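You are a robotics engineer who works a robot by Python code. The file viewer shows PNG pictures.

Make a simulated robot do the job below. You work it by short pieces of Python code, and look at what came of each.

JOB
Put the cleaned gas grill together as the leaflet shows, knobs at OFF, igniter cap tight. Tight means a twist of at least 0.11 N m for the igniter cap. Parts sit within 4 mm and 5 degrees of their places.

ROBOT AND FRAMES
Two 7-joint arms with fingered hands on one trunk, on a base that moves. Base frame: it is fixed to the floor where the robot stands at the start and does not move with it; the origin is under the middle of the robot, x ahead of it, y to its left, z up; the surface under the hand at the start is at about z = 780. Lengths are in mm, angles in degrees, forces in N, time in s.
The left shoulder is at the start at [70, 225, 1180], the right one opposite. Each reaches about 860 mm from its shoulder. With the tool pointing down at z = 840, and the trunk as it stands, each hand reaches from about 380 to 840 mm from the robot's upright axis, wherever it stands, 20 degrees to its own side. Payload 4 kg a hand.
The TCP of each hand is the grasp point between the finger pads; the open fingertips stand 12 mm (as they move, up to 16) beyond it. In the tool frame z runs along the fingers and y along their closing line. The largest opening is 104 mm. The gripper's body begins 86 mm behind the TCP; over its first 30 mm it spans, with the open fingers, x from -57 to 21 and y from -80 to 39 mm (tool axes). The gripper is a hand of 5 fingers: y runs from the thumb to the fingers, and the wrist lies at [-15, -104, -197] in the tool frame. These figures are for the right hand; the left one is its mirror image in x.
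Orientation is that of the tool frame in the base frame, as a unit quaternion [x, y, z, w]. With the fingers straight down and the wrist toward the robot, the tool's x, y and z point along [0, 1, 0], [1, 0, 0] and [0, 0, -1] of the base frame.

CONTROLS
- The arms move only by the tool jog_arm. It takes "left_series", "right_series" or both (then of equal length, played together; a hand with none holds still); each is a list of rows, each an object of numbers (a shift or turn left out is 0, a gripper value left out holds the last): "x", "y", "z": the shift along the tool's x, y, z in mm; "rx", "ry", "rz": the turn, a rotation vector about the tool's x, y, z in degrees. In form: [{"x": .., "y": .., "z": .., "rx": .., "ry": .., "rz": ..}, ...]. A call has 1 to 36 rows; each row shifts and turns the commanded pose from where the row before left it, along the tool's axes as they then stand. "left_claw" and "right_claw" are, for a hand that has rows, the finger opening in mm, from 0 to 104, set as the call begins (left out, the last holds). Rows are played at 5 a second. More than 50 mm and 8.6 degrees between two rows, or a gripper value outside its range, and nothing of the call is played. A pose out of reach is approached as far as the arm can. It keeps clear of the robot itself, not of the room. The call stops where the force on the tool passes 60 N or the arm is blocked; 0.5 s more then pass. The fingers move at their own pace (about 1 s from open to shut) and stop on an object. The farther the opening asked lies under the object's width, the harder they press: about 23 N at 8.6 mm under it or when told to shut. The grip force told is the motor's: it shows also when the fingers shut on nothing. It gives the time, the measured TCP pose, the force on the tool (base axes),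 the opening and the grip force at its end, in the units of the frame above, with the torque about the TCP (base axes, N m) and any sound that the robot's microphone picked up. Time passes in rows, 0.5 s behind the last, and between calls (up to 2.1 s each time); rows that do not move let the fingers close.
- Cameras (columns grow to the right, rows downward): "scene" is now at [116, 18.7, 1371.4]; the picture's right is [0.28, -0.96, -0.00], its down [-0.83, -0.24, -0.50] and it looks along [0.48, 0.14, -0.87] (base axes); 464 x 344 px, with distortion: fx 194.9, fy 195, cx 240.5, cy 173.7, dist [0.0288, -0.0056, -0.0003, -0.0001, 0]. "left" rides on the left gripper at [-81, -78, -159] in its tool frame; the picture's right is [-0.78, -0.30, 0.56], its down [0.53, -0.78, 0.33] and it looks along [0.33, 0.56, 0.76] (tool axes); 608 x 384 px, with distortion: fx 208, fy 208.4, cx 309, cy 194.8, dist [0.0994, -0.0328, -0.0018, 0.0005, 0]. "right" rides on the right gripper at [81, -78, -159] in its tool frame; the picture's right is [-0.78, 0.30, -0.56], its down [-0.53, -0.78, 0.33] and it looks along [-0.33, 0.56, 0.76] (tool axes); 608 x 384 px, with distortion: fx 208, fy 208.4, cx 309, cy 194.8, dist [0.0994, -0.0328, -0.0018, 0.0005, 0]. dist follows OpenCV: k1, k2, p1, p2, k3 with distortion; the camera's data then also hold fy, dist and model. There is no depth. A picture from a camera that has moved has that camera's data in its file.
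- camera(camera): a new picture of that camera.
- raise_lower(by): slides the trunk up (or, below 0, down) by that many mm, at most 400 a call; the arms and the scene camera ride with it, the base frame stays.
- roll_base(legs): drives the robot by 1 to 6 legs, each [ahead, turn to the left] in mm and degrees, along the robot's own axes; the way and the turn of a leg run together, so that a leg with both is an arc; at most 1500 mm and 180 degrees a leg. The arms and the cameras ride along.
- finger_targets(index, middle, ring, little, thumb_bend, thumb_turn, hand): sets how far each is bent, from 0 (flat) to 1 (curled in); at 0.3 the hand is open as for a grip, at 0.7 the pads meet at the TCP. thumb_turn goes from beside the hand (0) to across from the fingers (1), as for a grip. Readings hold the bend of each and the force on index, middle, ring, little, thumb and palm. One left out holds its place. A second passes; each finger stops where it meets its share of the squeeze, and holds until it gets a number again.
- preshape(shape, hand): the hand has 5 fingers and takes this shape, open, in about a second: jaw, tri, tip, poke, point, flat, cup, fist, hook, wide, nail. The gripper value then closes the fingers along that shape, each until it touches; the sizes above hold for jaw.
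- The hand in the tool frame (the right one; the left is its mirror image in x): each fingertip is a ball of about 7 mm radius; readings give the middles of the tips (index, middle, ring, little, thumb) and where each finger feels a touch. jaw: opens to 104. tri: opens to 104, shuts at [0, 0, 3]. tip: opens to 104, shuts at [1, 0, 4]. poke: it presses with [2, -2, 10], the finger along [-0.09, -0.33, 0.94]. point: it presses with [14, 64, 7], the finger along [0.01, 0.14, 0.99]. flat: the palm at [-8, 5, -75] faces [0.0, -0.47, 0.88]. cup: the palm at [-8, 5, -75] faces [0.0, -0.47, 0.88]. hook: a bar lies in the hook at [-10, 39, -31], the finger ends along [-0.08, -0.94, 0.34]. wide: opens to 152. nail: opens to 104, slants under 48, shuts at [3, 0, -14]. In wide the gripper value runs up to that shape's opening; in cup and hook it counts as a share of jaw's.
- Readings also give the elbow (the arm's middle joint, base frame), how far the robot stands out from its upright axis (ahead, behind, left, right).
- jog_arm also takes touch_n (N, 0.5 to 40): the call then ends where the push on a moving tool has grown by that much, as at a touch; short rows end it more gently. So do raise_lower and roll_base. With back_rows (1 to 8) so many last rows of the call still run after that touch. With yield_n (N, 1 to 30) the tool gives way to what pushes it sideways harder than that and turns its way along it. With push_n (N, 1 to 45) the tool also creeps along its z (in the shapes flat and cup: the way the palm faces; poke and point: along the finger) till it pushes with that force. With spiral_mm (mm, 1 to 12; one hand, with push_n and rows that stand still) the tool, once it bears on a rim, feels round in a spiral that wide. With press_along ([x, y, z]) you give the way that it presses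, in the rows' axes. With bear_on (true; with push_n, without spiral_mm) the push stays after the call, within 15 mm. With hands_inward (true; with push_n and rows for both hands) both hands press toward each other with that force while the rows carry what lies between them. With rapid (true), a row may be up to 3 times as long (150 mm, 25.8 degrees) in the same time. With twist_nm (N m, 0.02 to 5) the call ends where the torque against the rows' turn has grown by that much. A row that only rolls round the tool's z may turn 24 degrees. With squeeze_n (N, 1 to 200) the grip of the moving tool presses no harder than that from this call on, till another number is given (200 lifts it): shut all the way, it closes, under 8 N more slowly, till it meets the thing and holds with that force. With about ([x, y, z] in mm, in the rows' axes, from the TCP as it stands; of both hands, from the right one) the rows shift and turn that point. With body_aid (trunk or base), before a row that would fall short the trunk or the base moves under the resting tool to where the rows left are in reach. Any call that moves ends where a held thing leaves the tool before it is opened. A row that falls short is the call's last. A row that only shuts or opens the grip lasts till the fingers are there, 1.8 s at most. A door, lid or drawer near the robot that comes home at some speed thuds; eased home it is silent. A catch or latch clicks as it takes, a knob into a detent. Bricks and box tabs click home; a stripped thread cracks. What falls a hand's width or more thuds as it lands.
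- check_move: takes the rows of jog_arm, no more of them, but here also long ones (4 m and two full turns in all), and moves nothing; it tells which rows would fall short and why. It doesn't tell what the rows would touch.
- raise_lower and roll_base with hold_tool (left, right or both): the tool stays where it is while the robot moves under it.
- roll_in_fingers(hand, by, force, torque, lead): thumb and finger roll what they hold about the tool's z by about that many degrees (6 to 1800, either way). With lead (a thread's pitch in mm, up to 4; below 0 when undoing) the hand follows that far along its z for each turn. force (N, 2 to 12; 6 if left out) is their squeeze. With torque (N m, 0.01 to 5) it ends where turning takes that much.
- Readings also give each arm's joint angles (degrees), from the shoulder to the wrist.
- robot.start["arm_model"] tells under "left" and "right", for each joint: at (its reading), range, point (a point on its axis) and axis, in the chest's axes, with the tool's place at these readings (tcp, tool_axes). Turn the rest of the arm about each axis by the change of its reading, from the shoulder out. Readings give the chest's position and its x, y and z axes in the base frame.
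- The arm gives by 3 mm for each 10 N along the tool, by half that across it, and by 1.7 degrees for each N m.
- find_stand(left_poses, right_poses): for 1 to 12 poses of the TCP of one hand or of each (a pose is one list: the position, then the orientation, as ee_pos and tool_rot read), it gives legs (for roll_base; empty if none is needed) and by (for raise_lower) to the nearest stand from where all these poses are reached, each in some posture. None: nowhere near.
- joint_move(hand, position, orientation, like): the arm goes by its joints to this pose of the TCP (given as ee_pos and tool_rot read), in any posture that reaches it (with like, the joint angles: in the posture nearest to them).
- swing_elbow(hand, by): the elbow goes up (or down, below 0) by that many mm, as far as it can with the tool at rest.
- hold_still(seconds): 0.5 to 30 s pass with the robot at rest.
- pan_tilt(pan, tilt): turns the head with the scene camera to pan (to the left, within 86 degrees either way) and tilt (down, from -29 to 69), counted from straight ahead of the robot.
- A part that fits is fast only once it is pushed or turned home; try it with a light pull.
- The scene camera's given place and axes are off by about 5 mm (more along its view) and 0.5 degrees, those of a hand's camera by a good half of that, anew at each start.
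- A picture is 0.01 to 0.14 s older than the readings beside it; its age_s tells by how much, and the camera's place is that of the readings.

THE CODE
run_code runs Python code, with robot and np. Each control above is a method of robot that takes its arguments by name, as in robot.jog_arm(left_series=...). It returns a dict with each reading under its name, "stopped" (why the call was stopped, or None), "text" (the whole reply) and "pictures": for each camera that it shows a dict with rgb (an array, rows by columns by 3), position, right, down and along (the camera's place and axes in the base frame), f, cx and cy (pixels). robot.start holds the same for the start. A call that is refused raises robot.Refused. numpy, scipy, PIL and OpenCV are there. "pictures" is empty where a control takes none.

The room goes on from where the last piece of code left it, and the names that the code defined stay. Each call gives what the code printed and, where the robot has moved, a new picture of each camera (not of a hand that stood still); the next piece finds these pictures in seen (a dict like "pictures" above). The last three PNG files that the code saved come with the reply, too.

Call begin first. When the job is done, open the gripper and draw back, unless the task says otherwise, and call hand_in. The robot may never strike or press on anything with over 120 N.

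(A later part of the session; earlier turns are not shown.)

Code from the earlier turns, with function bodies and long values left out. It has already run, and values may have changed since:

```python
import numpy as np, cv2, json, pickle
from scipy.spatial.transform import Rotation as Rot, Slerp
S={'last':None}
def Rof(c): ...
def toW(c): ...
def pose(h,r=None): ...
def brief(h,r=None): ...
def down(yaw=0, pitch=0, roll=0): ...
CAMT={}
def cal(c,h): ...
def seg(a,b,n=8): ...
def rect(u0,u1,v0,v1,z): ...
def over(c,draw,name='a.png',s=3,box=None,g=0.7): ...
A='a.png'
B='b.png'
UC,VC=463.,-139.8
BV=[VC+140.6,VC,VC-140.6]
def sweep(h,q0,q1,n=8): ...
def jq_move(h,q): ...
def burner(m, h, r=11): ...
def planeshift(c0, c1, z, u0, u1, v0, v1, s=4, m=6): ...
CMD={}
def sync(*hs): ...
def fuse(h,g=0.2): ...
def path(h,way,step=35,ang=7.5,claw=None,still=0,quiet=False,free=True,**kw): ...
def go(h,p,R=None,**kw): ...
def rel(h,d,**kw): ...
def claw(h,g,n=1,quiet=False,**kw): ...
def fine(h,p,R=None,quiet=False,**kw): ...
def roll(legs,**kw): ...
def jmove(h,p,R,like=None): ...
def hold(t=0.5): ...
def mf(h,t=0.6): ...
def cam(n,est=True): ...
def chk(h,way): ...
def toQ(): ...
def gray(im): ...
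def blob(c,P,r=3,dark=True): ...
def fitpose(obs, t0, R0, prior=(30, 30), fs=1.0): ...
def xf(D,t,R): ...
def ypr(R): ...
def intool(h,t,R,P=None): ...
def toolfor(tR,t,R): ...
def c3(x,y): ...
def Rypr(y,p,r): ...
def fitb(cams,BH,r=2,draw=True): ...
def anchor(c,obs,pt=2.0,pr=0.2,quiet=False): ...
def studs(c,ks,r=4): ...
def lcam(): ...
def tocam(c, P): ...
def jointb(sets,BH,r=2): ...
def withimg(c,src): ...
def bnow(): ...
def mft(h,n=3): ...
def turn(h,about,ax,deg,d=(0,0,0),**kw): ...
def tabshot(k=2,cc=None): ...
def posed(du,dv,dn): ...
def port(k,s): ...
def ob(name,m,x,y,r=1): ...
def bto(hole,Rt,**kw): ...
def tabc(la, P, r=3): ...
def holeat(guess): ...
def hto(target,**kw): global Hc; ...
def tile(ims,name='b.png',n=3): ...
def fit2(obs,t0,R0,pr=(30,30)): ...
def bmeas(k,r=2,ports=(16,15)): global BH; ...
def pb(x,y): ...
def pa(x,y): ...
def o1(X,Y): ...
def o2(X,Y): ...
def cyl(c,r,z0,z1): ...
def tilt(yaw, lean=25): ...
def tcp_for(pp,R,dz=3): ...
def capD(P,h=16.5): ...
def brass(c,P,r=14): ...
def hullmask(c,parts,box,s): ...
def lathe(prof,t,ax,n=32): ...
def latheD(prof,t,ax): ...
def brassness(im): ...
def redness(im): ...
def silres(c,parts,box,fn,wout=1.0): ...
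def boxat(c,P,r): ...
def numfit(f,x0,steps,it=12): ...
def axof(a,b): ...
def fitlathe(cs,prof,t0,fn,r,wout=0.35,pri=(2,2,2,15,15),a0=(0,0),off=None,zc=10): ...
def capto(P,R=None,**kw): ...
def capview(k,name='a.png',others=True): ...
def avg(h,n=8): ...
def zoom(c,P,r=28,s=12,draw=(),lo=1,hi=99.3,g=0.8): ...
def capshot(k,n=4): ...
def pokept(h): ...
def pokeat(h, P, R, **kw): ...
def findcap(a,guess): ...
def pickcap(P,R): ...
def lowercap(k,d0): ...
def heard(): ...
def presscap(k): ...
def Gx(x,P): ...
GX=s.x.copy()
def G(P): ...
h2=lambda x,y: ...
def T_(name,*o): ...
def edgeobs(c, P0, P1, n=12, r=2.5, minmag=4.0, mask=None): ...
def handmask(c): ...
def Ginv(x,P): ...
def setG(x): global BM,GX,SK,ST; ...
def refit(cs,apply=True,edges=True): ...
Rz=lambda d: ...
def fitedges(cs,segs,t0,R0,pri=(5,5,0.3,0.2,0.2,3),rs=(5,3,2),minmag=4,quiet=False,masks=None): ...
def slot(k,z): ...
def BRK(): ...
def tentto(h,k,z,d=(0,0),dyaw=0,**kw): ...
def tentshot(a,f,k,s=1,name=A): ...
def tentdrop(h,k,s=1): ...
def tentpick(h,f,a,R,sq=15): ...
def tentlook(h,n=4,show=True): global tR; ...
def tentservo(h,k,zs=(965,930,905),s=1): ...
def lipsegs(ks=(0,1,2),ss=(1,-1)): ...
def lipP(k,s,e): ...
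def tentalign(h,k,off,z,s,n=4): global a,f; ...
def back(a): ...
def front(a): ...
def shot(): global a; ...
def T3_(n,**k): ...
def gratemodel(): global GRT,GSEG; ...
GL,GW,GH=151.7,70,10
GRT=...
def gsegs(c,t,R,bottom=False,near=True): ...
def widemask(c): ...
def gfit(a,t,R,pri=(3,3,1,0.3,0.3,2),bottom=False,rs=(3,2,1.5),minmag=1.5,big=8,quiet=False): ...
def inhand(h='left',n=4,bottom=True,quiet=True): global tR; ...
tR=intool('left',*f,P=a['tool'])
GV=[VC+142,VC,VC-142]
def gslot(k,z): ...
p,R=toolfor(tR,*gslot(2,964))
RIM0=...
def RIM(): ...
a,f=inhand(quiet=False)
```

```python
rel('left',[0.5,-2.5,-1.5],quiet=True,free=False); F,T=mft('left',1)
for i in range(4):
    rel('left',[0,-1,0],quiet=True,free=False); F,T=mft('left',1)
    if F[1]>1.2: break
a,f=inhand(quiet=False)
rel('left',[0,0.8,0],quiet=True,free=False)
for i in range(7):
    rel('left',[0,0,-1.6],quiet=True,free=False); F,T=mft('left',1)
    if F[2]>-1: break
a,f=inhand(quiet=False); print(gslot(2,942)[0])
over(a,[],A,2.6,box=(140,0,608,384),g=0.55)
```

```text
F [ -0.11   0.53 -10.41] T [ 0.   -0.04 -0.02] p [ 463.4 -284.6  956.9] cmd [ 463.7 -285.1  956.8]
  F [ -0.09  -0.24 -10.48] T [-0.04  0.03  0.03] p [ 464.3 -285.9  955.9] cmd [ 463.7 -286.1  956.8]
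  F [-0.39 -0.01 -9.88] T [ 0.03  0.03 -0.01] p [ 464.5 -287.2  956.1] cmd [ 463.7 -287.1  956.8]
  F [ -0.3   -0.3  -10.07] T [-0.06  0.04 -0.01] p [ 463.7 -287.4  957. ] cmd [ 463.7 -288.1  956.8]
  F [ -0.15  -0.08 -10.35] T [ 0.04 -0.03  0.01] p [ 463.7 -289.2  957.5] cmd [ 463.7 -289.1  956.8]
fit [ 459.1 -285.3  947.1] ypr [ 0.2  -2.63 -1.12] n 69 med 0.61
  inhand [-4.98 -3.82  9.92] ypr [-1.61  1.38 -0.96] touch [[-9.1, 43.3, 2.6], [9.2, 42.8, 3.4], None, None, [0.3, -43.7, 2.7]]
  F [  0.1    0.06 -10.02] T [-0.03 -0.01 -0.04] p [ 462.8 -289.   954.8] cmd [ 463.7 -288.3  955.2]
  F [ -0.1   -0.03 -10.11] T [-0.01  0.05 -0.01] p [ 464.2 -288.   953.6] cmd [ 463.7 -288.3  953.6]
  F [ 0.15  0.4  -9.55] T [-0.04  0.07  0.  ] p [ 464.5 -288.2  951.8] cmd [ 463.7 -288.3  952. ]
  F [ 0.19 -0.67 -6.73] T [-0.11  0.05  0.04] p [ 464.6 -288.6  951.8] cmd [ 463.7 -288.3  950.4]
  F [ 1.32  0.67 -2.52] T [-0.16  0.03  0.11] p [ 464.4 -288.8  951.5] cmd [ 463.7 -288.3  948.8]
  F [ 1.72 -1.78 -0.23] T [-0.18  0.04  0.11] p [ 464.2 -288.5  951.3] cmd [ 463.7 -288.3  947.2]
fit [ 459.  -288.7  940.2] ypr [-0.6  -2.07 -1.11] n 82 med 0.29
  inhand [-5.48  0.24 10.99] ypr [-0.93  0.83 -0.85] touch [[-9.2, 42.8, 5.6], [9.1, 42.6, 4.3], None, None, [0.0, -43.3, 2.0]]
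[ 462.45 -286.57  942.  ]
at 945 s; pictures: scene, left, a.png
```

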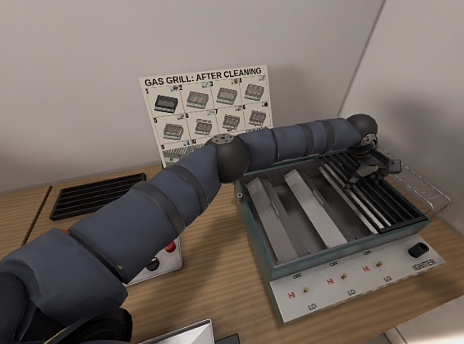

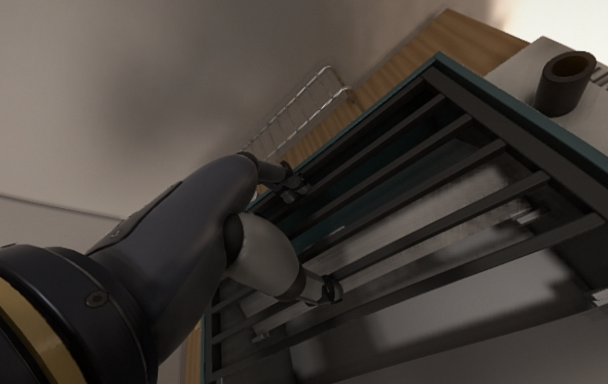

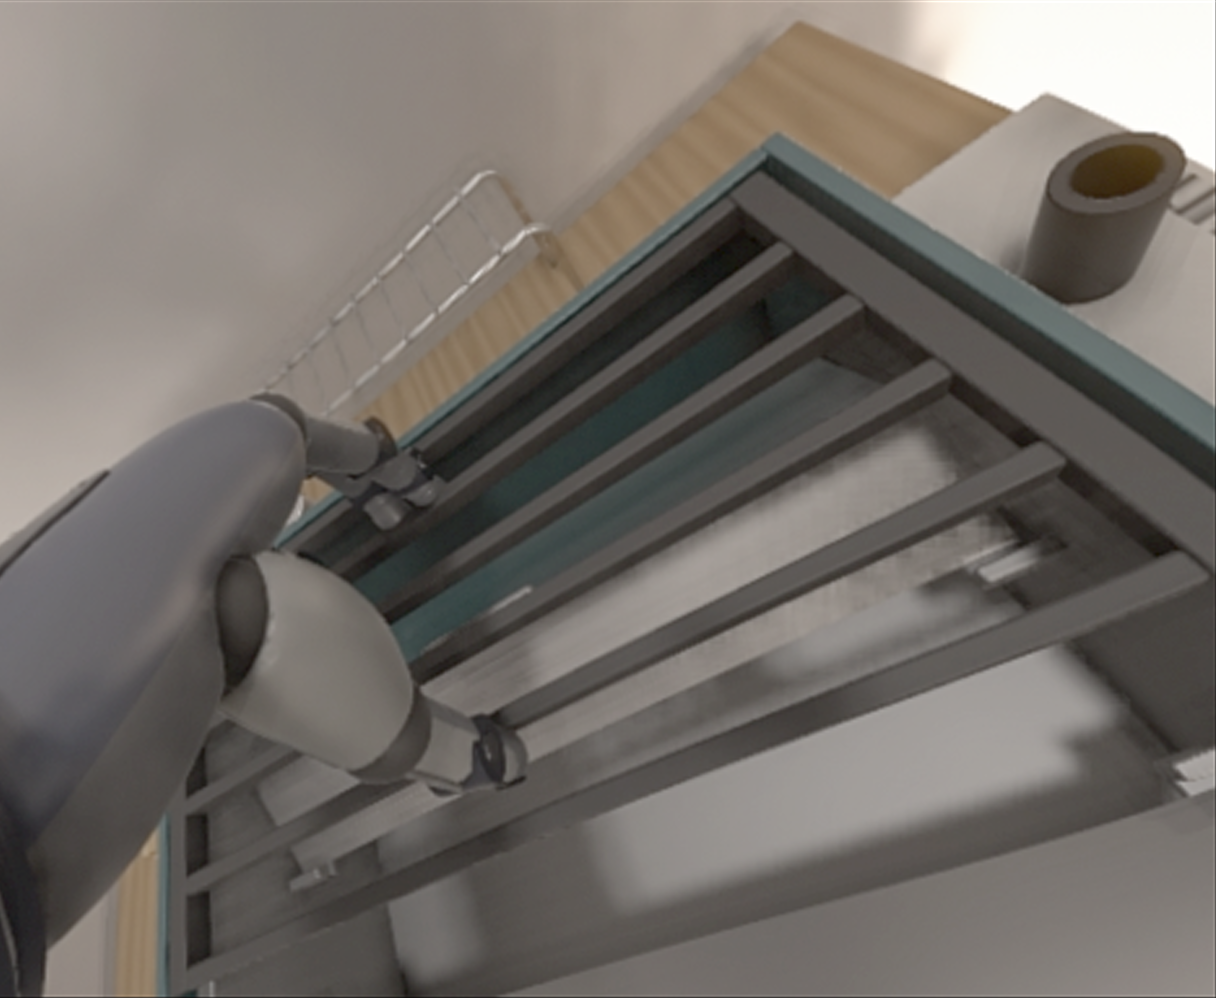

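```python
rel('left',[0,0,1.0],quiet=True,free=False); claw('left',90,4); rel('left',[0,0,16],step=3,touch_n=3,free=False); mft('left',1)
go('left',[480,-230,1010],down(-91),quiet=True); hold(0.5); a=avg('left',8)
f=fitedges([a],[s for s in gsegs(a,*gslot(2,942)) if abs(s[0][0])<GL and abs(s[0][1])<GW-1],*gslot(2,942),pri=(0.1,3,1,0.3,0.3,1),rs=(4,2.5,1.5),minmag=1.5,masks=[widemask(a)])
refit([a],False)
over(a,xf(GRT,*f)+RIM(),A,2.6,box=(140,0,608,384),g=0.55); over(a,[],B,2.6,box=(140,0,608,384),g=0.55)
```

```text
L t 948.5 stop: None | p [ 463.3 -287.   952.3] z [ 0.02 -0.   -1.  ] y [-0.03 -1.   -0.  ] F [ 0.2 -1.3  0.4] T [-0.02 -0.04 -0.02] gap 90.2 grip 0.0 ff [1.0, 0.5, 0.1, 0.0, 0.1, 0.1] elb [ 479.  130. 1154.]
   >> left_mean force: [0.16, -0.82, -1.92] | left_touch: [[-8.8, 43.9, 3.3], [9.4, 43.8, 3.6], -, -, -] | right_mean force: [0.06, 0.13, -0.05] | left joints allow a turn about the tool's z of: [20.0, -60.0]
L t 950.8 stop: None | p [ 464.1 -289.1  965. ] z [ 0.02 -0.   -1.  ] y [-0.03 -1.   -0.  ] F [ 0.2  0.4 -0.4] T [-0.02  0.03  0.01] gap 92.5 grip 0.2 ff [0.1, 0.1, 0.1, 0.0, 0.0, 0.0] elb [ 473.  124. 1161.]
   >> left joints allow a turn about the tool's z of: [20.0, -60.0]
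  F [0.1  0.23 0.03] T [-0.01  0.01  0.01] p [ 464.1 -289.5  964.8] cmd [ 463.7 -288.3  964.2]
fit [ 462.5 -286.9  940.4] ypr [-1.69 -0.08  0.09] n 25 med 0.15
grill [ 1.85  0.58 -0.91] was [ 2.3  -4.8  -1.15] pts 0 edges 16 rms 0.15
at 953 s; pictures: scene, left, a.png, b.png
```

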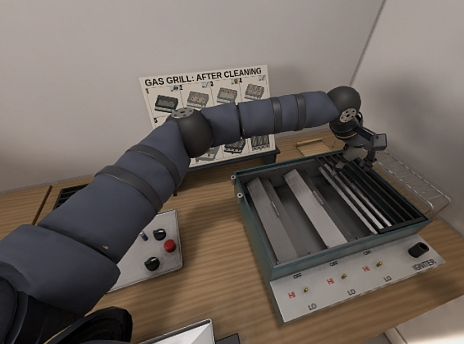

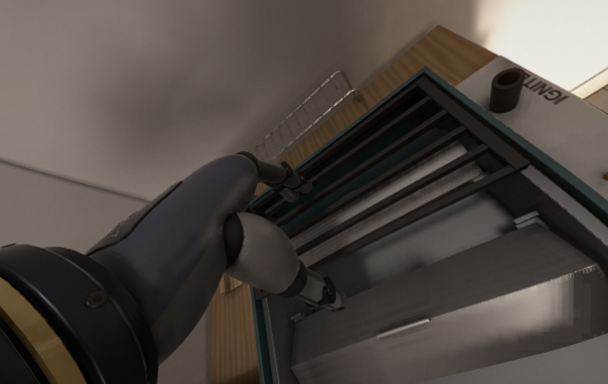

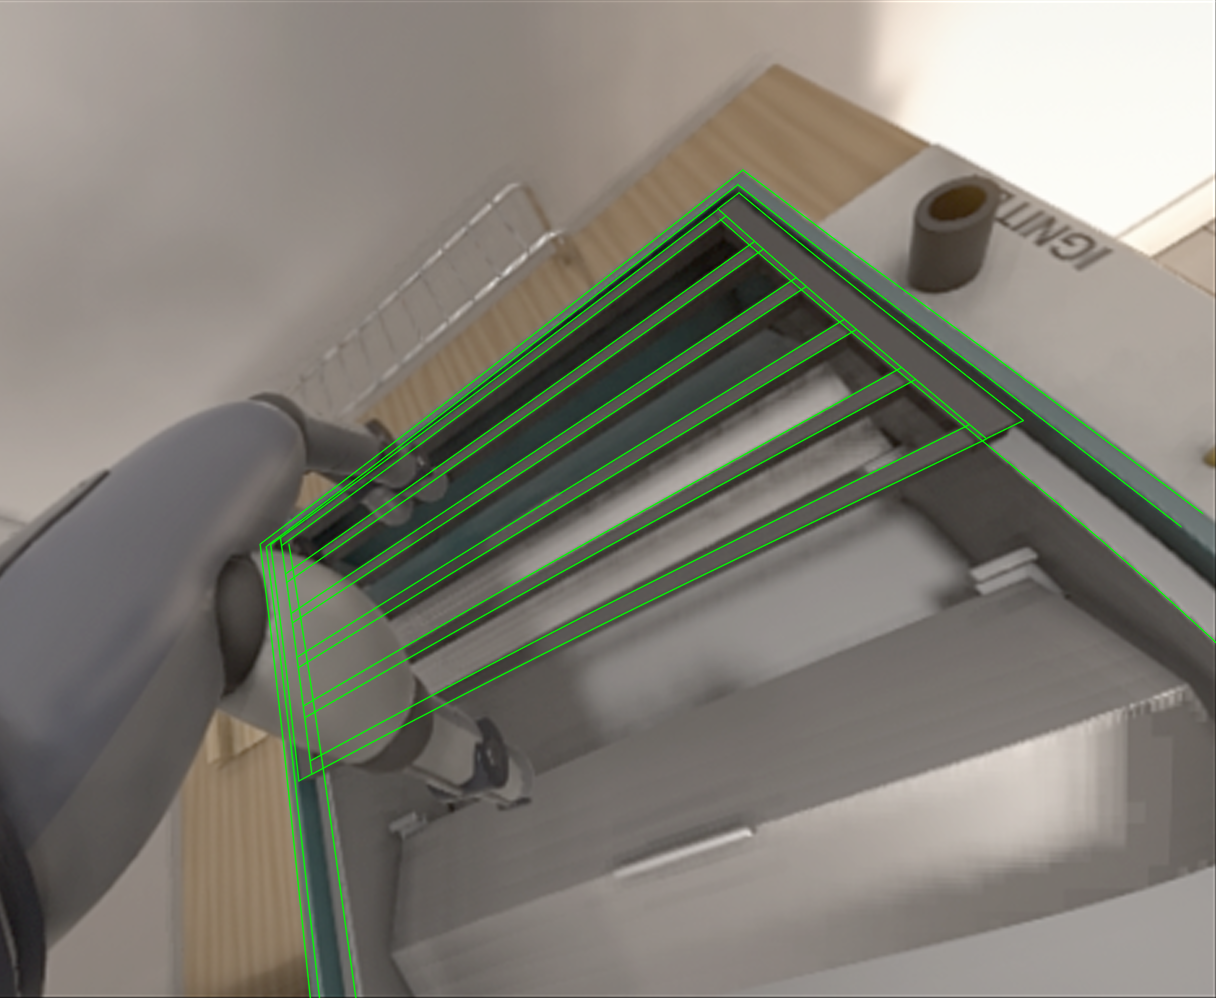

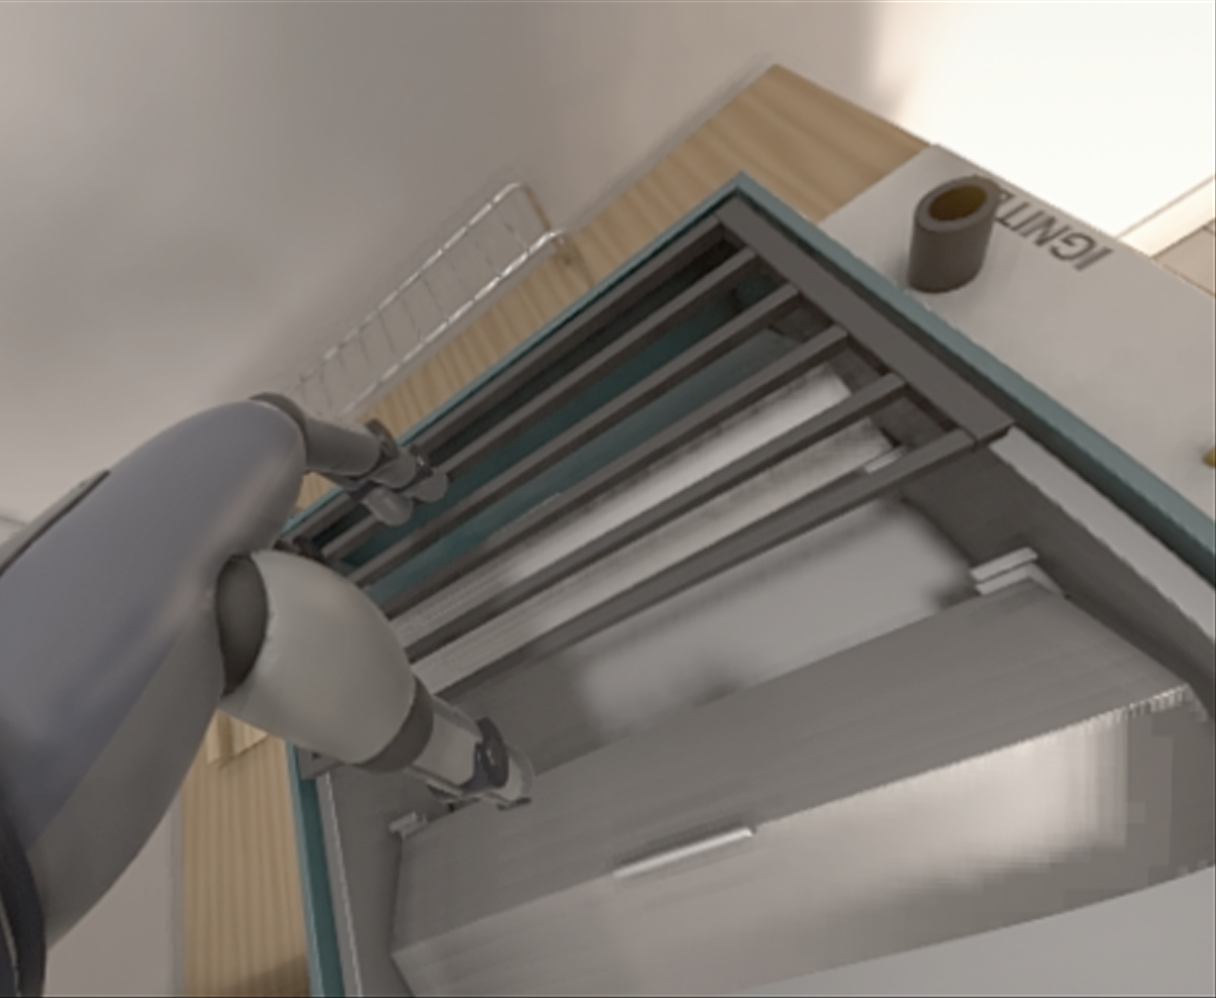

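```python
path('left',[([520,160,1020],down(-68))],quiet=True,claw=40)
roll([[0,37]])
G2=(np.array([816.5,550,790.5]),Rz(90.7))
path('left',[([700,530,950],down(-10)),([817.5,550,860],down(0.7)),([817.5,550,822],None)],quiet=True,still=1); hold(0.5); a=avg('left',8); brief('left')
widemask_=widemask
def widemask(c): 
    m=widemask_(c); cv2.fillPoly(m,[np.array([(280,230),(345,230),(345,300),(280,300)]),np.array([(250,145),(325,165),(325,225),(250,225)])],1); return m
f=gfit(a,*G2); print(a['tool'][0],np.array(S['last']['left_fingertips'])); over(a,xf(GRT,*f),A,3,box=(200,40,608,384),g=0.45)
```

```text
base [ 69.87 248.17  -1.1 ] None chest z 1184.8 [] elbows [ 242.  785. 1190.] [ 121. -310. 1215.]
L t 962.2 stop: None | p [816.6 551.1 821.7] z [ 0.  0. -1.] y [1.   0.01 0.  ] F [-0.1 -0.7  0.1] T [0.03 0.02 0.  ] gap 39.0 grip 0.1 ff [0.0, 0.1, 0.0, 0.0, 0.1, 0.0] elb [ 418.  631. 1098.]
   >> left_mean force: [-0.04, 0.0, 0.16] | right_mean force: [0.2, -0.12, 0.08]
fit [817.1 548.5 791. ] ypr [90.23  0.06  0.01] n 52 med 0.17
[817.05 550.55 821.82] [[ -9.   26.7   3.7]
 [ 10.   27.5   4.3]
 [ 25.3  -7.1 -55.9]
 [ 37.2  -8.5 -61.7]
 [ -0.2 -27.6   2.5]]
at 962 s; pictures: scene, right, left, a.png
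```

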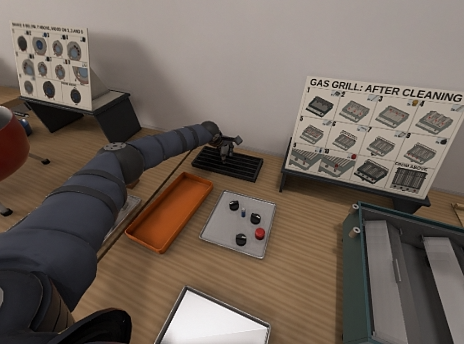

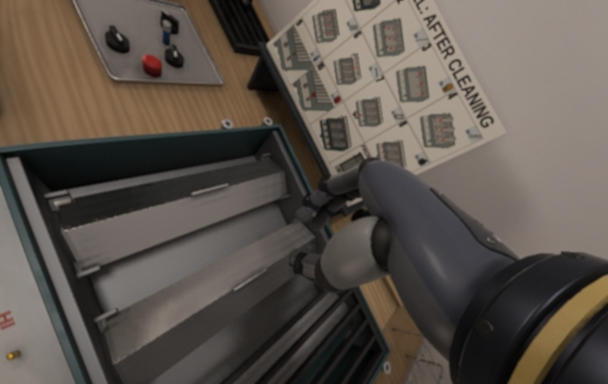

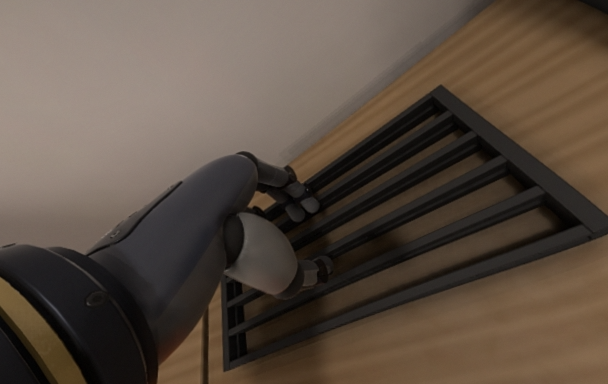

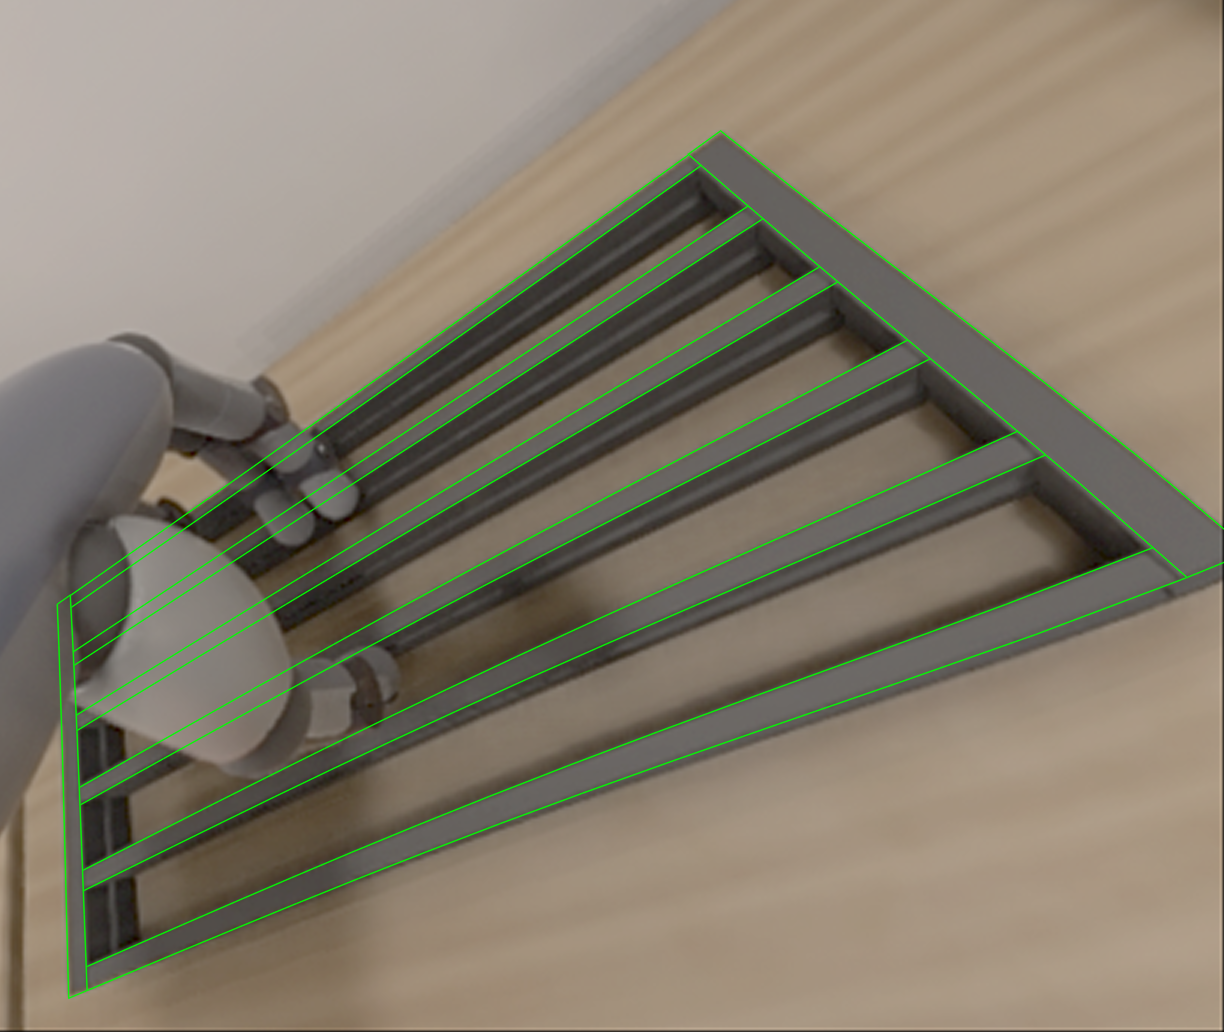

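```python
d=f[0]-a['tool'][0]
go('left',CMD['left'][0]+[d[0]+1.2,d[1],-8],down(0.25),quiet=True,free=False)
r=rel('left',[0,0,d[2]+8+10],step=3,touch_n=2.5,free=False,still=1)
a=avg('left',4); f=gfit(a,*f); tR=intool('left',*f,P=a['tool']); print(tR[0])
claw('left',15,6,squeeze_n=200); print(np.array(S['last']['left_fingertips'])[[0,1,4]]); inhand(bottom=False)
for i in range(4):
    rel('left',[0,0,2.2],quiet=True,free=False); mft('left',1); inhand(bottom=False)
print(np.array(S['last']['left_fingertips'])[[0,1,4]]); brief('left')
```

```text
L t 964.3 stop: stopped in row 5 (left hand): the force on the tool changed by as much as was asked; the commanded pose now lies on the row's line, as far along as the tool got | p [818.5 546.7 806.3] z [ 0.  0. -1.] y [1. 0. 0.] F [-1.1 -0.7  1.6] T [-0.01 -0.08 -0.02] gap 38.7 grip 0.1 ff [0.0, 2.0, 0.0, 0.1, 0.0, 0.0] elb [ 423.  621. 1090.]
   >> left_touch: [-, [8.0, 37.2, 3.7], -, -, -] | left joints allow a turn about the tool's z of: [10.0, -60.0] | stopped in row 5 (left hand): the force on the tool changed by as much as was asked; the commanded pose now lies on the row's line, as far along as the tool got
fit [817.8 548.2 790.5] ypr [90.15  0.08  0.03] n 51 med 0.11
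[ 1.49 -0.77 15.84]
L t 966.1 stop: None | p [817.8 547.6 805.1] z [-0.  0. -1.] y [ 1.  0. -0.] F [-1.7 -1.8 -1. ] T [ 0.01  0.09 -0.06] gap 26.3 grip 23.0 ff [9.5, 10.5, 0.1, 0.0, 21.9, 0.1] elb [ 422.  623. 1091.]
   >> left_mean force: [-0.95, -0.8, 0.46] | left_touch: [[-7.6, 16.9, 4.1], [8.9, 16.0, 3.9], -, -, [0.5, -15.3, 2.9]] | right_mean force: [0.02, -0.03, -0.16] | left joints allow a turn about the tool's z of: [10.0, -60.0]
[[ -8.1  21.6   3.9]
 [  9.   20.5   4.2]
 [ -0.2 -19.3   3.2]]
  inhand [ 1.85 -0.64 15.58] ypr [-0.06 -0.23  0.12] touch [[-7.6, 16.9, 4.1], [8.9, 16.0, 3.9], None, None, [0.5, -15.3, 2.9]]
  F [-2.1  -1.14 -1.65] T [-0.02  0.09 -0.05] p [818.6 547.5 806.1] cmd [818.5 546.7 808.5]
  inhand [ 3.1   0.09 14.8 ] ypr [-0.12 -0.23 -0.07] touch [[-8.4, 17.9, 4.2], [9.4, 17.0, 4.4], None, None, [1.1, -15.7, 4.3]]
  F [-0.63  0.45  0.67] T [-0.02 -0.04  0.03] p [818.9 548.6 810.8] cmd [818.5 546.7 810.7]
  inhand [ 2.07 -1.29 19.09] ypr [ 0.01 -0.2   0.26] touch [[-9.0, 10.1, 10.5], None, None, None, None]
L t 968.7 stop: stopped in row 1 (left hand): the held thing left the tool; the commanded pose is now the measured one | p [819.8 548.4 813.2] z [ 0.01 -0.   -1.  ] y [1.   0.   0.01] F [0.1 0.7 0.4] T [ 0.01 -0.02  0.03] gap 15.0 grip 0.0 ff [0.0, 1.4, 0.0, 0.1, 0.1, 0.0] elb [ 424.  623. 1096.]
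   >> left_touch: [-, [13.0, 13.3, 11.8], -, -, -] | left joints allow a turn about the tool's z of: [20.0, -60.0] | stopped in row 1 (left hand): the held thing left the tool; the commanded pose is now the measured one
  F [0.24 0.2  1.72] T [ 0.01 -0.07  0.03] p [819.6 548.5 813.3] cmd [819.8 548.4 813.2]
  inhand [ 1.1  -2.05 22.55] ypr [ 0.14 -0.3   0.48] touch [None, [12.9, 13.4, 12.8], None, None, [5.4, -18.4, 12.1]]
  F [0.02 0.06 0.06] T [ 0.04 -0.01  0.03] p [819.7 548.2 814.7] cmd [819.8 548.4 815.4]
  inhand [ 1.94 -1.67 24.09] ypr [-0.11 -0.33  0.44] touch None
[[ -9.3  14.4   3.5]
 [  9.3  15.4   4.5]
 [ -0.4 -16.2   2.5]]
L t 970.4 stop: None | p [819.7 548.2 814.7] z [ 0.01  0.   -1.  ] y [1.   0.   0.01] F [ 0.4  0.2 -0.1] T [ 0.04 -0.01  0.03] gap 13.7 grip 0.1 ff [0.1, 0.0, 0.1, 0.0, 0.0, 0.0] elb [ 422.  625. 1095.]
   >> left_mean force: [0.01, 0.06, 0.06] | right_mean force: [0.42, -0.21, 0.34]
at 970 s; pictures: scene, left
```

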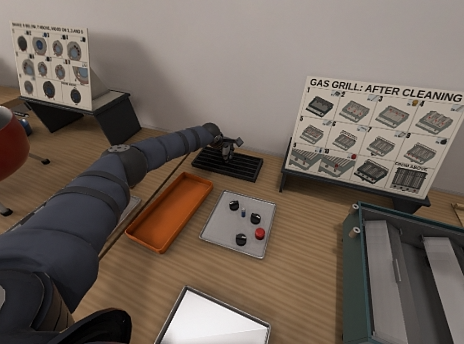

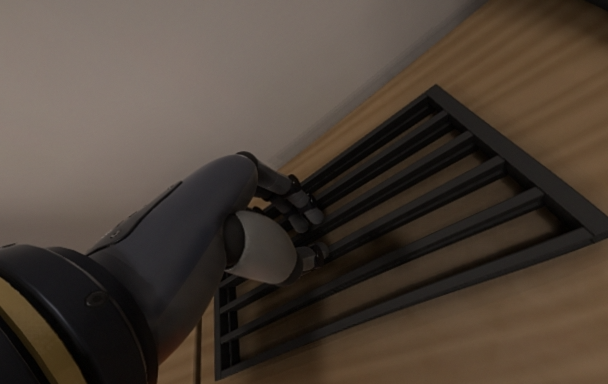

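```python
rel('left',[0,0,4],quiet=True,free=False); claw('left',34,4,quiet=True); a=avg('left',4); f=gfit(a,*f); d=f[0]-a['tool'][0]; print(d,a['tool'][0])
r=rel('left',[d[0]+0.3,d[1],0],quiet=True,free=False)
r=rel('left',[0,0,d[2]+12.3],step=3,touch_n=2.5,free=False,still=1)
a=avg('left',4); f=gfit(a,*f); tR=intool('left',*f,P=a['tool']); print(tR[0])
if not r['stopped']:
    claw('left',15,6,squeeze_n=200); print(np.array(S['last']['left_fingertips'])[[0,1,4]]); inhand(bottom=False)
    for i in range(4):
        r=rel('left',[0,0,2],quiet=True,free=False); mft('left',1); inhand(bottom=False)
        if r['stopped']: break
    print(np.array(S['last']['left_fingertips'])[[0,1,4]]); brief('left')
```

```text
fit [816.6 550.3 790.6] ypr [90.18  0.07  0.06] n 55 med 0.13
[ -4.17   2.67 -28.35] [820.76 547.67 818.92]
L t 975.3 stop: stopped in row 7 (left hand): the force on the tool changed by as much as was asked; the commanded pose now lies on the row's line, as far along as the tool got | p [817.6 551.  804.7] z [ 0.01  0.   -1.  ] y [1.   0.   0.01] F [-0.1  0.1  1.1] T [0.02 0.01 0.02] gap 32.1 grip 0.1 ff [0.2, 1.7, 0.0, 0.1, 0.0, 0.1] elb [ 418.  618. 1088.]
   >> left_touch: [-, [7.9, 32.4, 1.7], -, -, -] | left joints allow a turn about the tool's z of: [10.0, -60.0] | stopped in row 7 (left hand): the force on the tool changed by as much as was asked; the commanded pose now lies on the row's line, as far along as the tool got
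fit [817.2 549.2 790.4] ypr [90.17  0.06  0.09] n 51 med 0.15
[-1.77 -0.57 14.26]
at 975 s; pictures: scene, left
```

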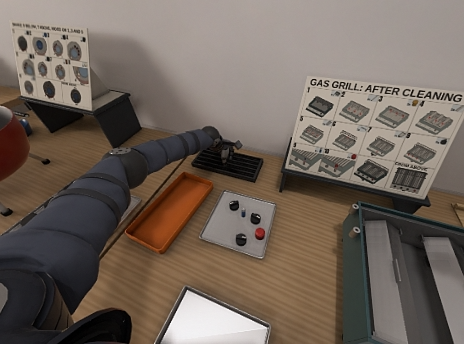

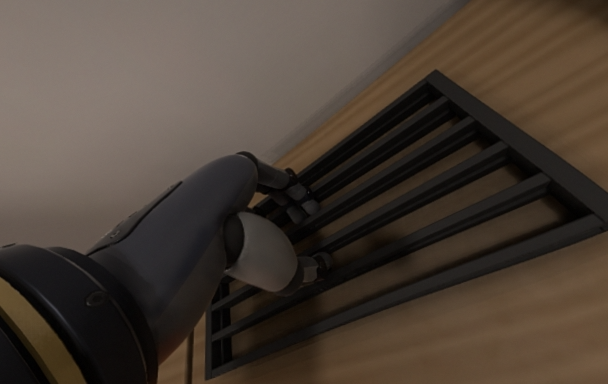

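```python
rel('left',[0,0,18],step=5,quiet=True,free=False); claw('left',89,5,quiet=True); a=avg('left',4); f=gfit(a,*f); d=f[0]-a['tool'][0]; print(d,a['tool'][0])
r=rel('left',[d[0]+1,d[1],0],quiet=True,free=False)
r=rel('left',[0,0,d[2]+11],step=3,touch_n=2.5,free=False,still=1)
a=avg('left',4); f=gfit(a,*f); tR=intool('left',*f,P=a['tool']); print(tR[0])
if not r['stopped']:
    claw('left',70,6,squeeze_n=200); print(np.array(S['last']['left_fingertips'])[[0,1,4]]); inhand(bottom=False)
    for i in range(4):
        r=rel('left',[0,0,2],quiet=True,free=False); mft('left',1); inhand(bottom=False)
        if r['stopped']: break
    print(np.array(S['last']['left_fingertips'])[[0,1,4]]); brief('left')
```

```text
fit [817.7 548.6 792.8] ypr [90.22  0.07  0.07] n 55 med 0.13
[  0.06  -2.4  -28.82] [817.68 550.96 821.62]
L t 980.4 stop: None | p [819.1 546.1 804.5] z [ 0.  0. -1.] y [1.   0.01 0.  ] F [-0.6 -0.8 -0.4] T [0.01 0.01 0.02] gap 87.3 grip 0.1 ff [0.0, 0.1, 0.1, 0.0, 0.0, 0.1] elb [ 421.  620. 1086.]
   >> left joints allow a turn about the tool's z of: [10.0, -60.0]
fit [815.7 552.5 791. ] ypr [90.26  0.01  0.17] n 50 med 0.12
[ 4.9  -3.15 13.76]
L t 982.3 stop: None | p [818.7 546.4 804.2] z [ 0.  0. -1.] y [1.   0.01 0.  ] F [-0.4  1.   1.1] T [-0.    0.04  0.02] gap 78.3 grip 22.7 ff [12.5, 10.7, 0.0, 0.0, 23.5, 0.1] elb [ 421.  620. 1086.]
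   >> left_mean force: [-0.2, -0.25, -0.1] | left_touch: [[-8.8, 42.5, 3.6], [8.3, 41.9, 3.9], -, -, [0.4, -42.8, 1.3]] | right_mean force: [-0.07, 0.06, 0.04] | left joints allow a turn about the tool's z of: [10.0, -60.0]
[[ -8.9  45.9   4.1]
 [  7.8  46.4   3.6]
 [  0.  -48.1   3. ]]
  inhand [ 4.65 -2.29 13.2 ] ypr [ 0.12 -0.14  0.38] touch [[-8.8, 42.5, 3.6], [8.3, 41.9, 3.9], None, None, [0.4, -42.8, 1.3]]
  F [-0.64 -0.08 -2.6 ] T [ 0.   -0.07  0.03] p [818.8 546.3 804.6] cmd [818.7 548.6 806.9]
  inhand [ 4.75 -2.39 13.56] ypr [ 0.1  -0.14  0.33] touch [[-9.0, 42.0, 3.6], [9.0, 41.7, 4.3], None, None, [0.4, -42.7, 1.9]]
  F [-0.28 -1.03 -5.33] T [ 0.03  0.   -0.02] p [818.8 549.3 802.5] cmd [818.7 548.6 808.9]
  inhand [ 1.59  0.94 11.5 ] ypr [ 0.7  -0.65  1.06] touch [[-7.1, 42.5, 4.7], [7.7, 41.8, 3.7], None, None, [-0.2, -43.6, 2.0]]
  F [-0.01  0.22 -8.97] T [-0.02  0.05  0.  ] p [820.3 547.6 804.5] cmd [818.7 548.6 810.9]
  inhand [ 2.64 -1.81 12.65] ypr [-0.09 -0.42  0.58] touch [[-7.9, 42.0, 4.1], [8.0, 42.0, 3.8], None, None, [-0.1, -43.1, 2.5]]
  F [ -0.05   0.19 -10.12] T [ 0.01 -0.   -0.02] p [818.8 550.1 806.1] cmd [818.7 548.6 812.9]
  inhand [ 1.66 -0.67 14.47] ypr [ 0.17 -0.74  0.26] touch [[-8.5, 42.4, 4.5], [7.7, 42.1, 4.5], None, None, [-0.4, -43.0, 1.7]]
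[[ -9.   47.1   3.8]
 [  7.9  46.6   4.1]
 [  0.  -48.1   3. ]]
L t 986.5 stop: None | p [818.8 550.1 806.1] z [ 0.  0. -1.] y [1. 0. 0.] F [  0.4   0.2 -11. ] T [ 0.01 -0.   -0.02] gap 78.5 grip 22.8 ff [12.5, 10.7, 0.0, 0.1, 23.2, 0.1] elb [ 420.  622. 1087.]
   >> left_mean force: [-0.09, 0.17, -10.12] | left_touch: [[-8.5, 42.4, 4.5], [7.7, 42.1, 4.5], -, -, [-0.4, -43.0, 1.7]] | right_mean force: [0.08, -0.02, -0.03]
at 986 s; pictures: scene, left
```

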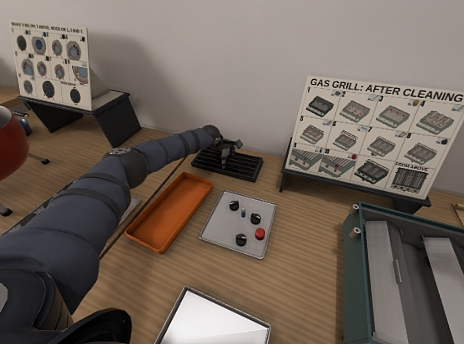

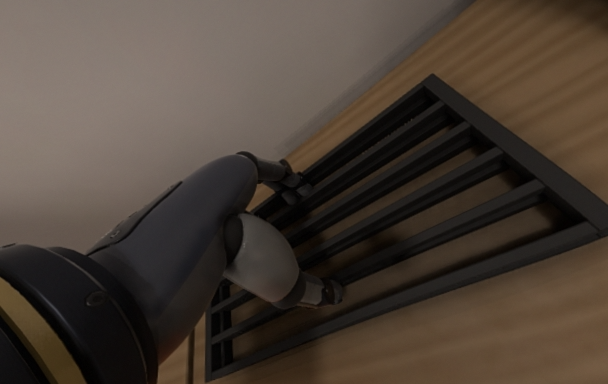

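```python
def cam(n,est=True):
    r=robot.camera(camera=n); raw=toW(r['pictures'][n]); c=cal(r['pictures'][n],n)
    if n!='scene':
        t,Q=CAMT[n]; R=Rof(raw)@Q.T; R=Rot.from_matrix(R).as_matrix(); p=raw['position']-R@t; d=np.zeros(3)
        if est and np.linalg.norm(CMD[n][0]-p)<4: d=0.5*(CMD[n][0]-p)
        c['position']=c['position']+d; c['tool']=(p+d,R); c['tips']=p+d+np.array(S['last'][n+'_fingertips'])@R.T; c['rawp']=p
    return c
r=robot.camera(camera='left'); print([k for k in r.keys()][:12])
for i in range(4): print(cam('left')['rawp'])
print(pose('left')[0])
def avg(h,n=8):
    cs=[cam(h) for i in range(n)]; c=cs[-1]; c['f32']=np.mean([x['rgb'].astype(np.float32) for x in cs],0); c['rgb']=c['f32'].round().astype(np.uint8); return c
inhand(bottom=False); inhand(bottom=False)
for dz in (4,-4,6,-6):
    r=rel('left',[0,0,dz],quiet=True,free=False); mft('left',1); inhand(bottom=False)
```

```text
['stopped', 'text', 'taken', 'pictures']
[818.73 548.09 805.33]
[818.73 548.09 805.33]
[818.73 548.09 805.33]
[818.73 548.09 805.33]
[818.77 550.09 806.1 ]
  inhand [ 3.75 -0.64 13.67] ypr [-0.06 -0.61  0.3 ] touch [[-8.5, 42.4, 4.5], [7.7, 42.1, 4.5], None, None, [-0.4, -43.0, 1.7]]
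  inhand [ 3.75 -0.66 13.66] ypr [-0.07 -0.6   0.28] touch [[-8.5, 42.4, 4.5], [7.7, 42.1, 4.5], None, None, [-0.4, -43.0, 1.7]]
  F [ -0.23  -0.38 -10.24] T [-0.03 -0.03 -0.01] p [818.9 548.1 811.6] cmd [818.7 548.6 816.9]
  inhand [ 3.52 -0.59 13.9 ] ypr [-0.02 -1.16  0.29] touch [[-9.3, 41.7, 3.5], [8.3, 41.6, 4.2], None, None, [-0.5, -43.5, 3.7]]
  F [-0.51  0.07 -9.96] T [-0.04 -0.01  0.02] p [819.7 549.3 810. ] cmd [818.7 548.6 812.9]
  inhand [ 3.57 -0.62 13.81] ypr [ 0.   -1.52  0.36] touch [[-9.2, 42.0, 3.8], [8.4, 43.1, 3.8], None, None, [-0.1, -43.0, 2.9]]
  F [  0.23  -0.11 -10.06] T [-0.02 -0.01 -0.01] p [818.6 548.6 816.6] cmd [818.7 548.6 818.9]
  inhand [ 3.61 -0.7  13.83] ypr [ 0.01 -1.48  0.42] touch [[-8.9, 41.2, 4.0], [7.8, 41.2, 3.9], None, None, [0.3, -42.9, 3.5]]
  F [  0.43  -0.03 -10.02] T [-0.04  0.03  0.02] p [817.9 549.  810.2] cmd [818.7 548.6 812.9]
  inhand [ 3.61 -0.65 13.83] ypr [ 0.   -1.55  0.41] touch [[-9.4, 42.7, 4.0], [8.5, 42.0, 4.3], None, None, [-0.6, -42.6, 2.0]]
at 992 s; pictures: scene, left
```

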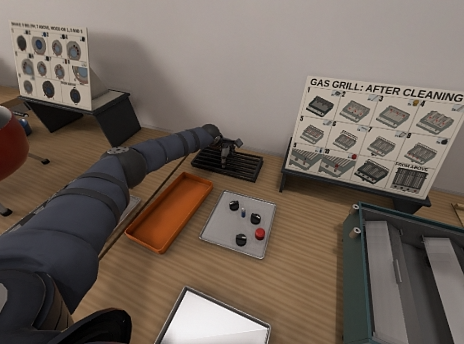

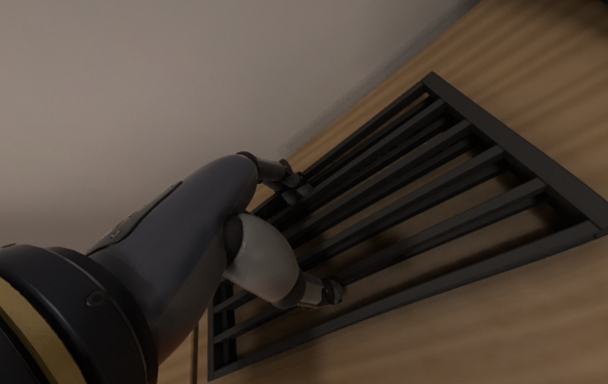

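```python
def cam(n,est=True):
    r=robot.camera(camera=n); raw=toW(r['pictures'][n]); c=cal(r['pictures'][n],n)
    if n!='scene':
        t,Q=CAMT[n]; R=Rot.from_matrix(Rof(raw)@Q.T).as_matrix(); p=raw['position']-R@t; q=pose(n)[0]; d=np.zeros(3)
        if est and np.linalg.norm(q-p)<7: d=(q-p)*0.45
        if est and np.linalg.norm(CMD[n][0]-p-d)<2.5: d=d+0.25*(CMD[n][0]-p-d)
        c['position']=c['position']+d; c['tool']=(p+d,R); c['tips']=p+d+np.array(S['last'][n+'_fingertips'])@R.T; c['rawp']=p
    return c
print(CAMT['left'][0],CAMT['right'][0])
for i in range(6):
    rel('left',[0,0,-1.8],quiet=True,free=False); F,T=mft('left',1)
    if F[2]>-1.5: break
claw('left',88,4,quiet=True); inhand(bottom=False)
R=CMD['left'][1]; r=rel('left',R@[tR[0][0],tR[0][1]+0.5,tR[0][2]-9.5],step=2,touch_n=3,free=False,still=1,quiet=True)
a=avg('left',4); f=gfit(a,*f); tR=intool('left',*f,P=a['tool']); print(tR[0])
claw('left',70,6,squeeze_n=200); inhand(bottom=False)
rel('left',[0,0,16],step=3,free=False,quiet=True); mft('left',1); inhand()
```

```text
[ -80.44  -77.25 -159.6 ] [  80.07  -78.43 -159.1 ]
  F [  0.1    0.04 -10.14] T [-0.06  0.    0.01] p [818.5 550.2 807.4] cmd [818.7 548.6 811.1]
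  F [ -0.16   0.3  -10.23] T [-0.02  0.    0.  ] p [818.9 548.2 807.7] cmd [818.7 548.6 809.3]
  F [  0.16   0.02 -10.05] T [-0.01  0.01 -0.01] p [818.2 548.  806.8] cmd [818.7 548.6 807.5]
  F [ 0.06  0.37 -9.91] T [ 0.04 -0.03  0.03] p [819.8 547.4 805. ] cmd [818.7 548.6 805.7]
  F [ 0.3   0.57 -7.64] T [-0.01  0.04  0.01] p [819.7 547.8 803.7] cmd [818.7 548.6 803.9]
  F [ 0.84  0.8  -3.09] T [0.02 0.05 0.04] p [819.6 547.6 803.4] cmd [818.7 548.6 802.1]
  inhand [ 4.47 -1.33 12.51] ypr [ 0.16 -0.17  0.62] touch None
fit [817.5 550.4 790.8] ypr [89.86  0.07  0.13] n 47 med 0.12
[-0.03 -0.77  6.81]
L t 1003.9 stop: None | p [818.3 551.7 797.7] z [ 0.01 -0.   -1.  ] y [1.   0.   0.01] F [-0.6  0.6  0.7] T [-0.01 -0.04  0.  ] gap 78.0 grip 23.3 ff [11.2, 11.4, 0.1, 0.1, 23.5, 0.0] elb [ 417.  622. 1082.]
   >> left_mean force: [-1.04, -0.16, 0.74] | left_touch: [[-7.7, 41.7, 3.6], [8.3, 42.0, 4.3], -, -, [-0.2, -42.8, 1.0]] | right_mean force: [-0.11, 0.14, 0.05] | left joints allow a turn about the tool's z of: [10.0, -60.0]
  inhand [-0.64 -0.61  6.54] ypr [ 0.1  -0.06  0.58] touch [[-7.7, 41.7, 3.6], [8.3, 42.0, 4.3], None, None, [-0.2, -42.8, 1.0]]
  F [ -0.05   0.25 -10.42] T [ 0.06 -0.   -0.01] p [818.4 552.3 815.7] cmd [817.9 553.  815.1]
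  inhand [ 0.6  -1.17  6.62] ypr [0.26 0.49 1.37] touch [[-8.5, 41.8, 3.8], [8.4, 43.4, 4.4], None, None, [0.1, -42.7, 1.0]]
at 1007 s; pictures: scene, left
```

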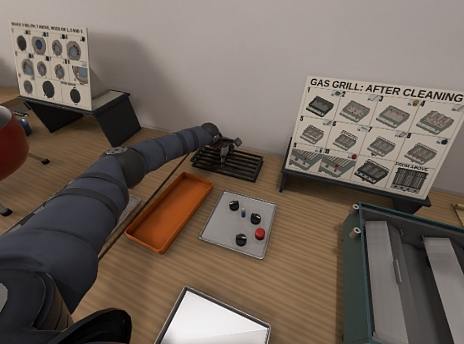

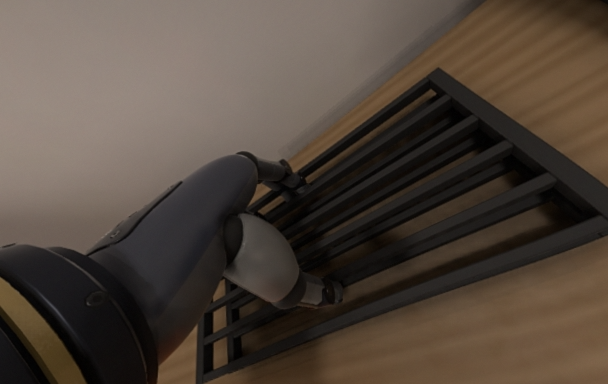

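```python
widemask=widemask_
def gcarry(k,turnb,dv=0):
    global a,f
    p=CMD['left'][0]
    path('left',[([800,p[1],900],None),([620,520,1000],down(-15)),([490,460,1000],down(-30))],step=18,ang=3,quiet=True); inhand()
    roll([[0,turnb]])
    t,R=gslot(k,990); p,Q=toolfor(tR,t+[0,dv,0],R); go('left',p,Q,step=18,ang=3,quiet=True); hold(0.5); a,f=inhand(quiet=False)
    t,R=gslot(k,962); p,Q=toolfor(tR,t+[0,dv,0],R); go('left',p,Q,step=6,ang=1,touch_n=3); hold(0.5); a,f=inhand(n=8,quiet=False); print(t)
    over(a,xf(GRT[:2],*f)+RIM(),A,2.6,box=(140,0,608,384),g=0.55)
gcarry(1,-27,4)
k=1; tile([zoom(a,G([327,BV[k]+45,901]),(30,22),9,BRK()),zoom(a,G([327,BV[k-1]-45,901]),(30,22),9,BRK()),zoom(a,G([599,BV[k]+45,901]),(30,22),9,BRK()+RIM()),zoom(a,G([327,BV[k]-45,901]),(30,22),9,BRK())],B,2)
```

```text
inhand [-1.1  -0.37  8.72] ypr [0.05 1.86 0.67] touch [[-7.5, 41.6, 4.0], [8.3, 43.1, 3.2], None, None, [-0.8, -42.2, 0.4]]
base [ 70.35 242.21 -28.1 ] None chest z 1182.7 ['left_touch: [[-7.3, 41.7, 3.4], [7.1, 43.2, 4.4], -, -, [-1.3, -43.3, 1.0]]'] elbows [ 466.  647. 1175.] [-133. -274. 1212.]
fit [ 463.4 -142.4  989.8] ypr [-1.86  0.58 -0.05] n 62 med 0.67
  inhand [-1.66  1.45  7.59] ypr [0.53 1.37 0.58] touch [[-8.1, 41.1, 4.2], [9.2, 41.5, 3.9], None, None, [0.6, -43.0, 2.1]]
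L t 1021.4 stop: None | p [ 466.9 -140.2  968.9] z [-0.03 -0.01 -1.  ] y [-0.01 -1.    0.01] F [ 0.7  0.4 -9.8] T [-0.01 -0.03 -0.04] gap 77.8 grip 21.5 ff [12.2, 11.4, 0.0, 0.0, 23.7, 0.0] elb [ 535.  274. 1140.]
   >> left_touch: [[-8.0, 42.1, 4.2], [8.7, 41.6, 4.0], -, -, [-0.6, -42.6, -0.1]] | left joints allow a turn about the tool's z of: [70.0, -100.0]
fit [ 462.5 -143.7  961.5] ypr [-2.34 -0.08 -0.35] n 64 med 0.58
  inhand [-4.07  3.78  7.81] ypr [1.42 1.58 0.34] touch [[-8.1, 41.5, 4.2], [9.1, 42.5, 3.3], None, None, [-0.3, -43.3, 0.6]]
[ 465.3 -144.6  962. ]
at 1022 s; pictures: scene, right, left, a.png, b.png
```

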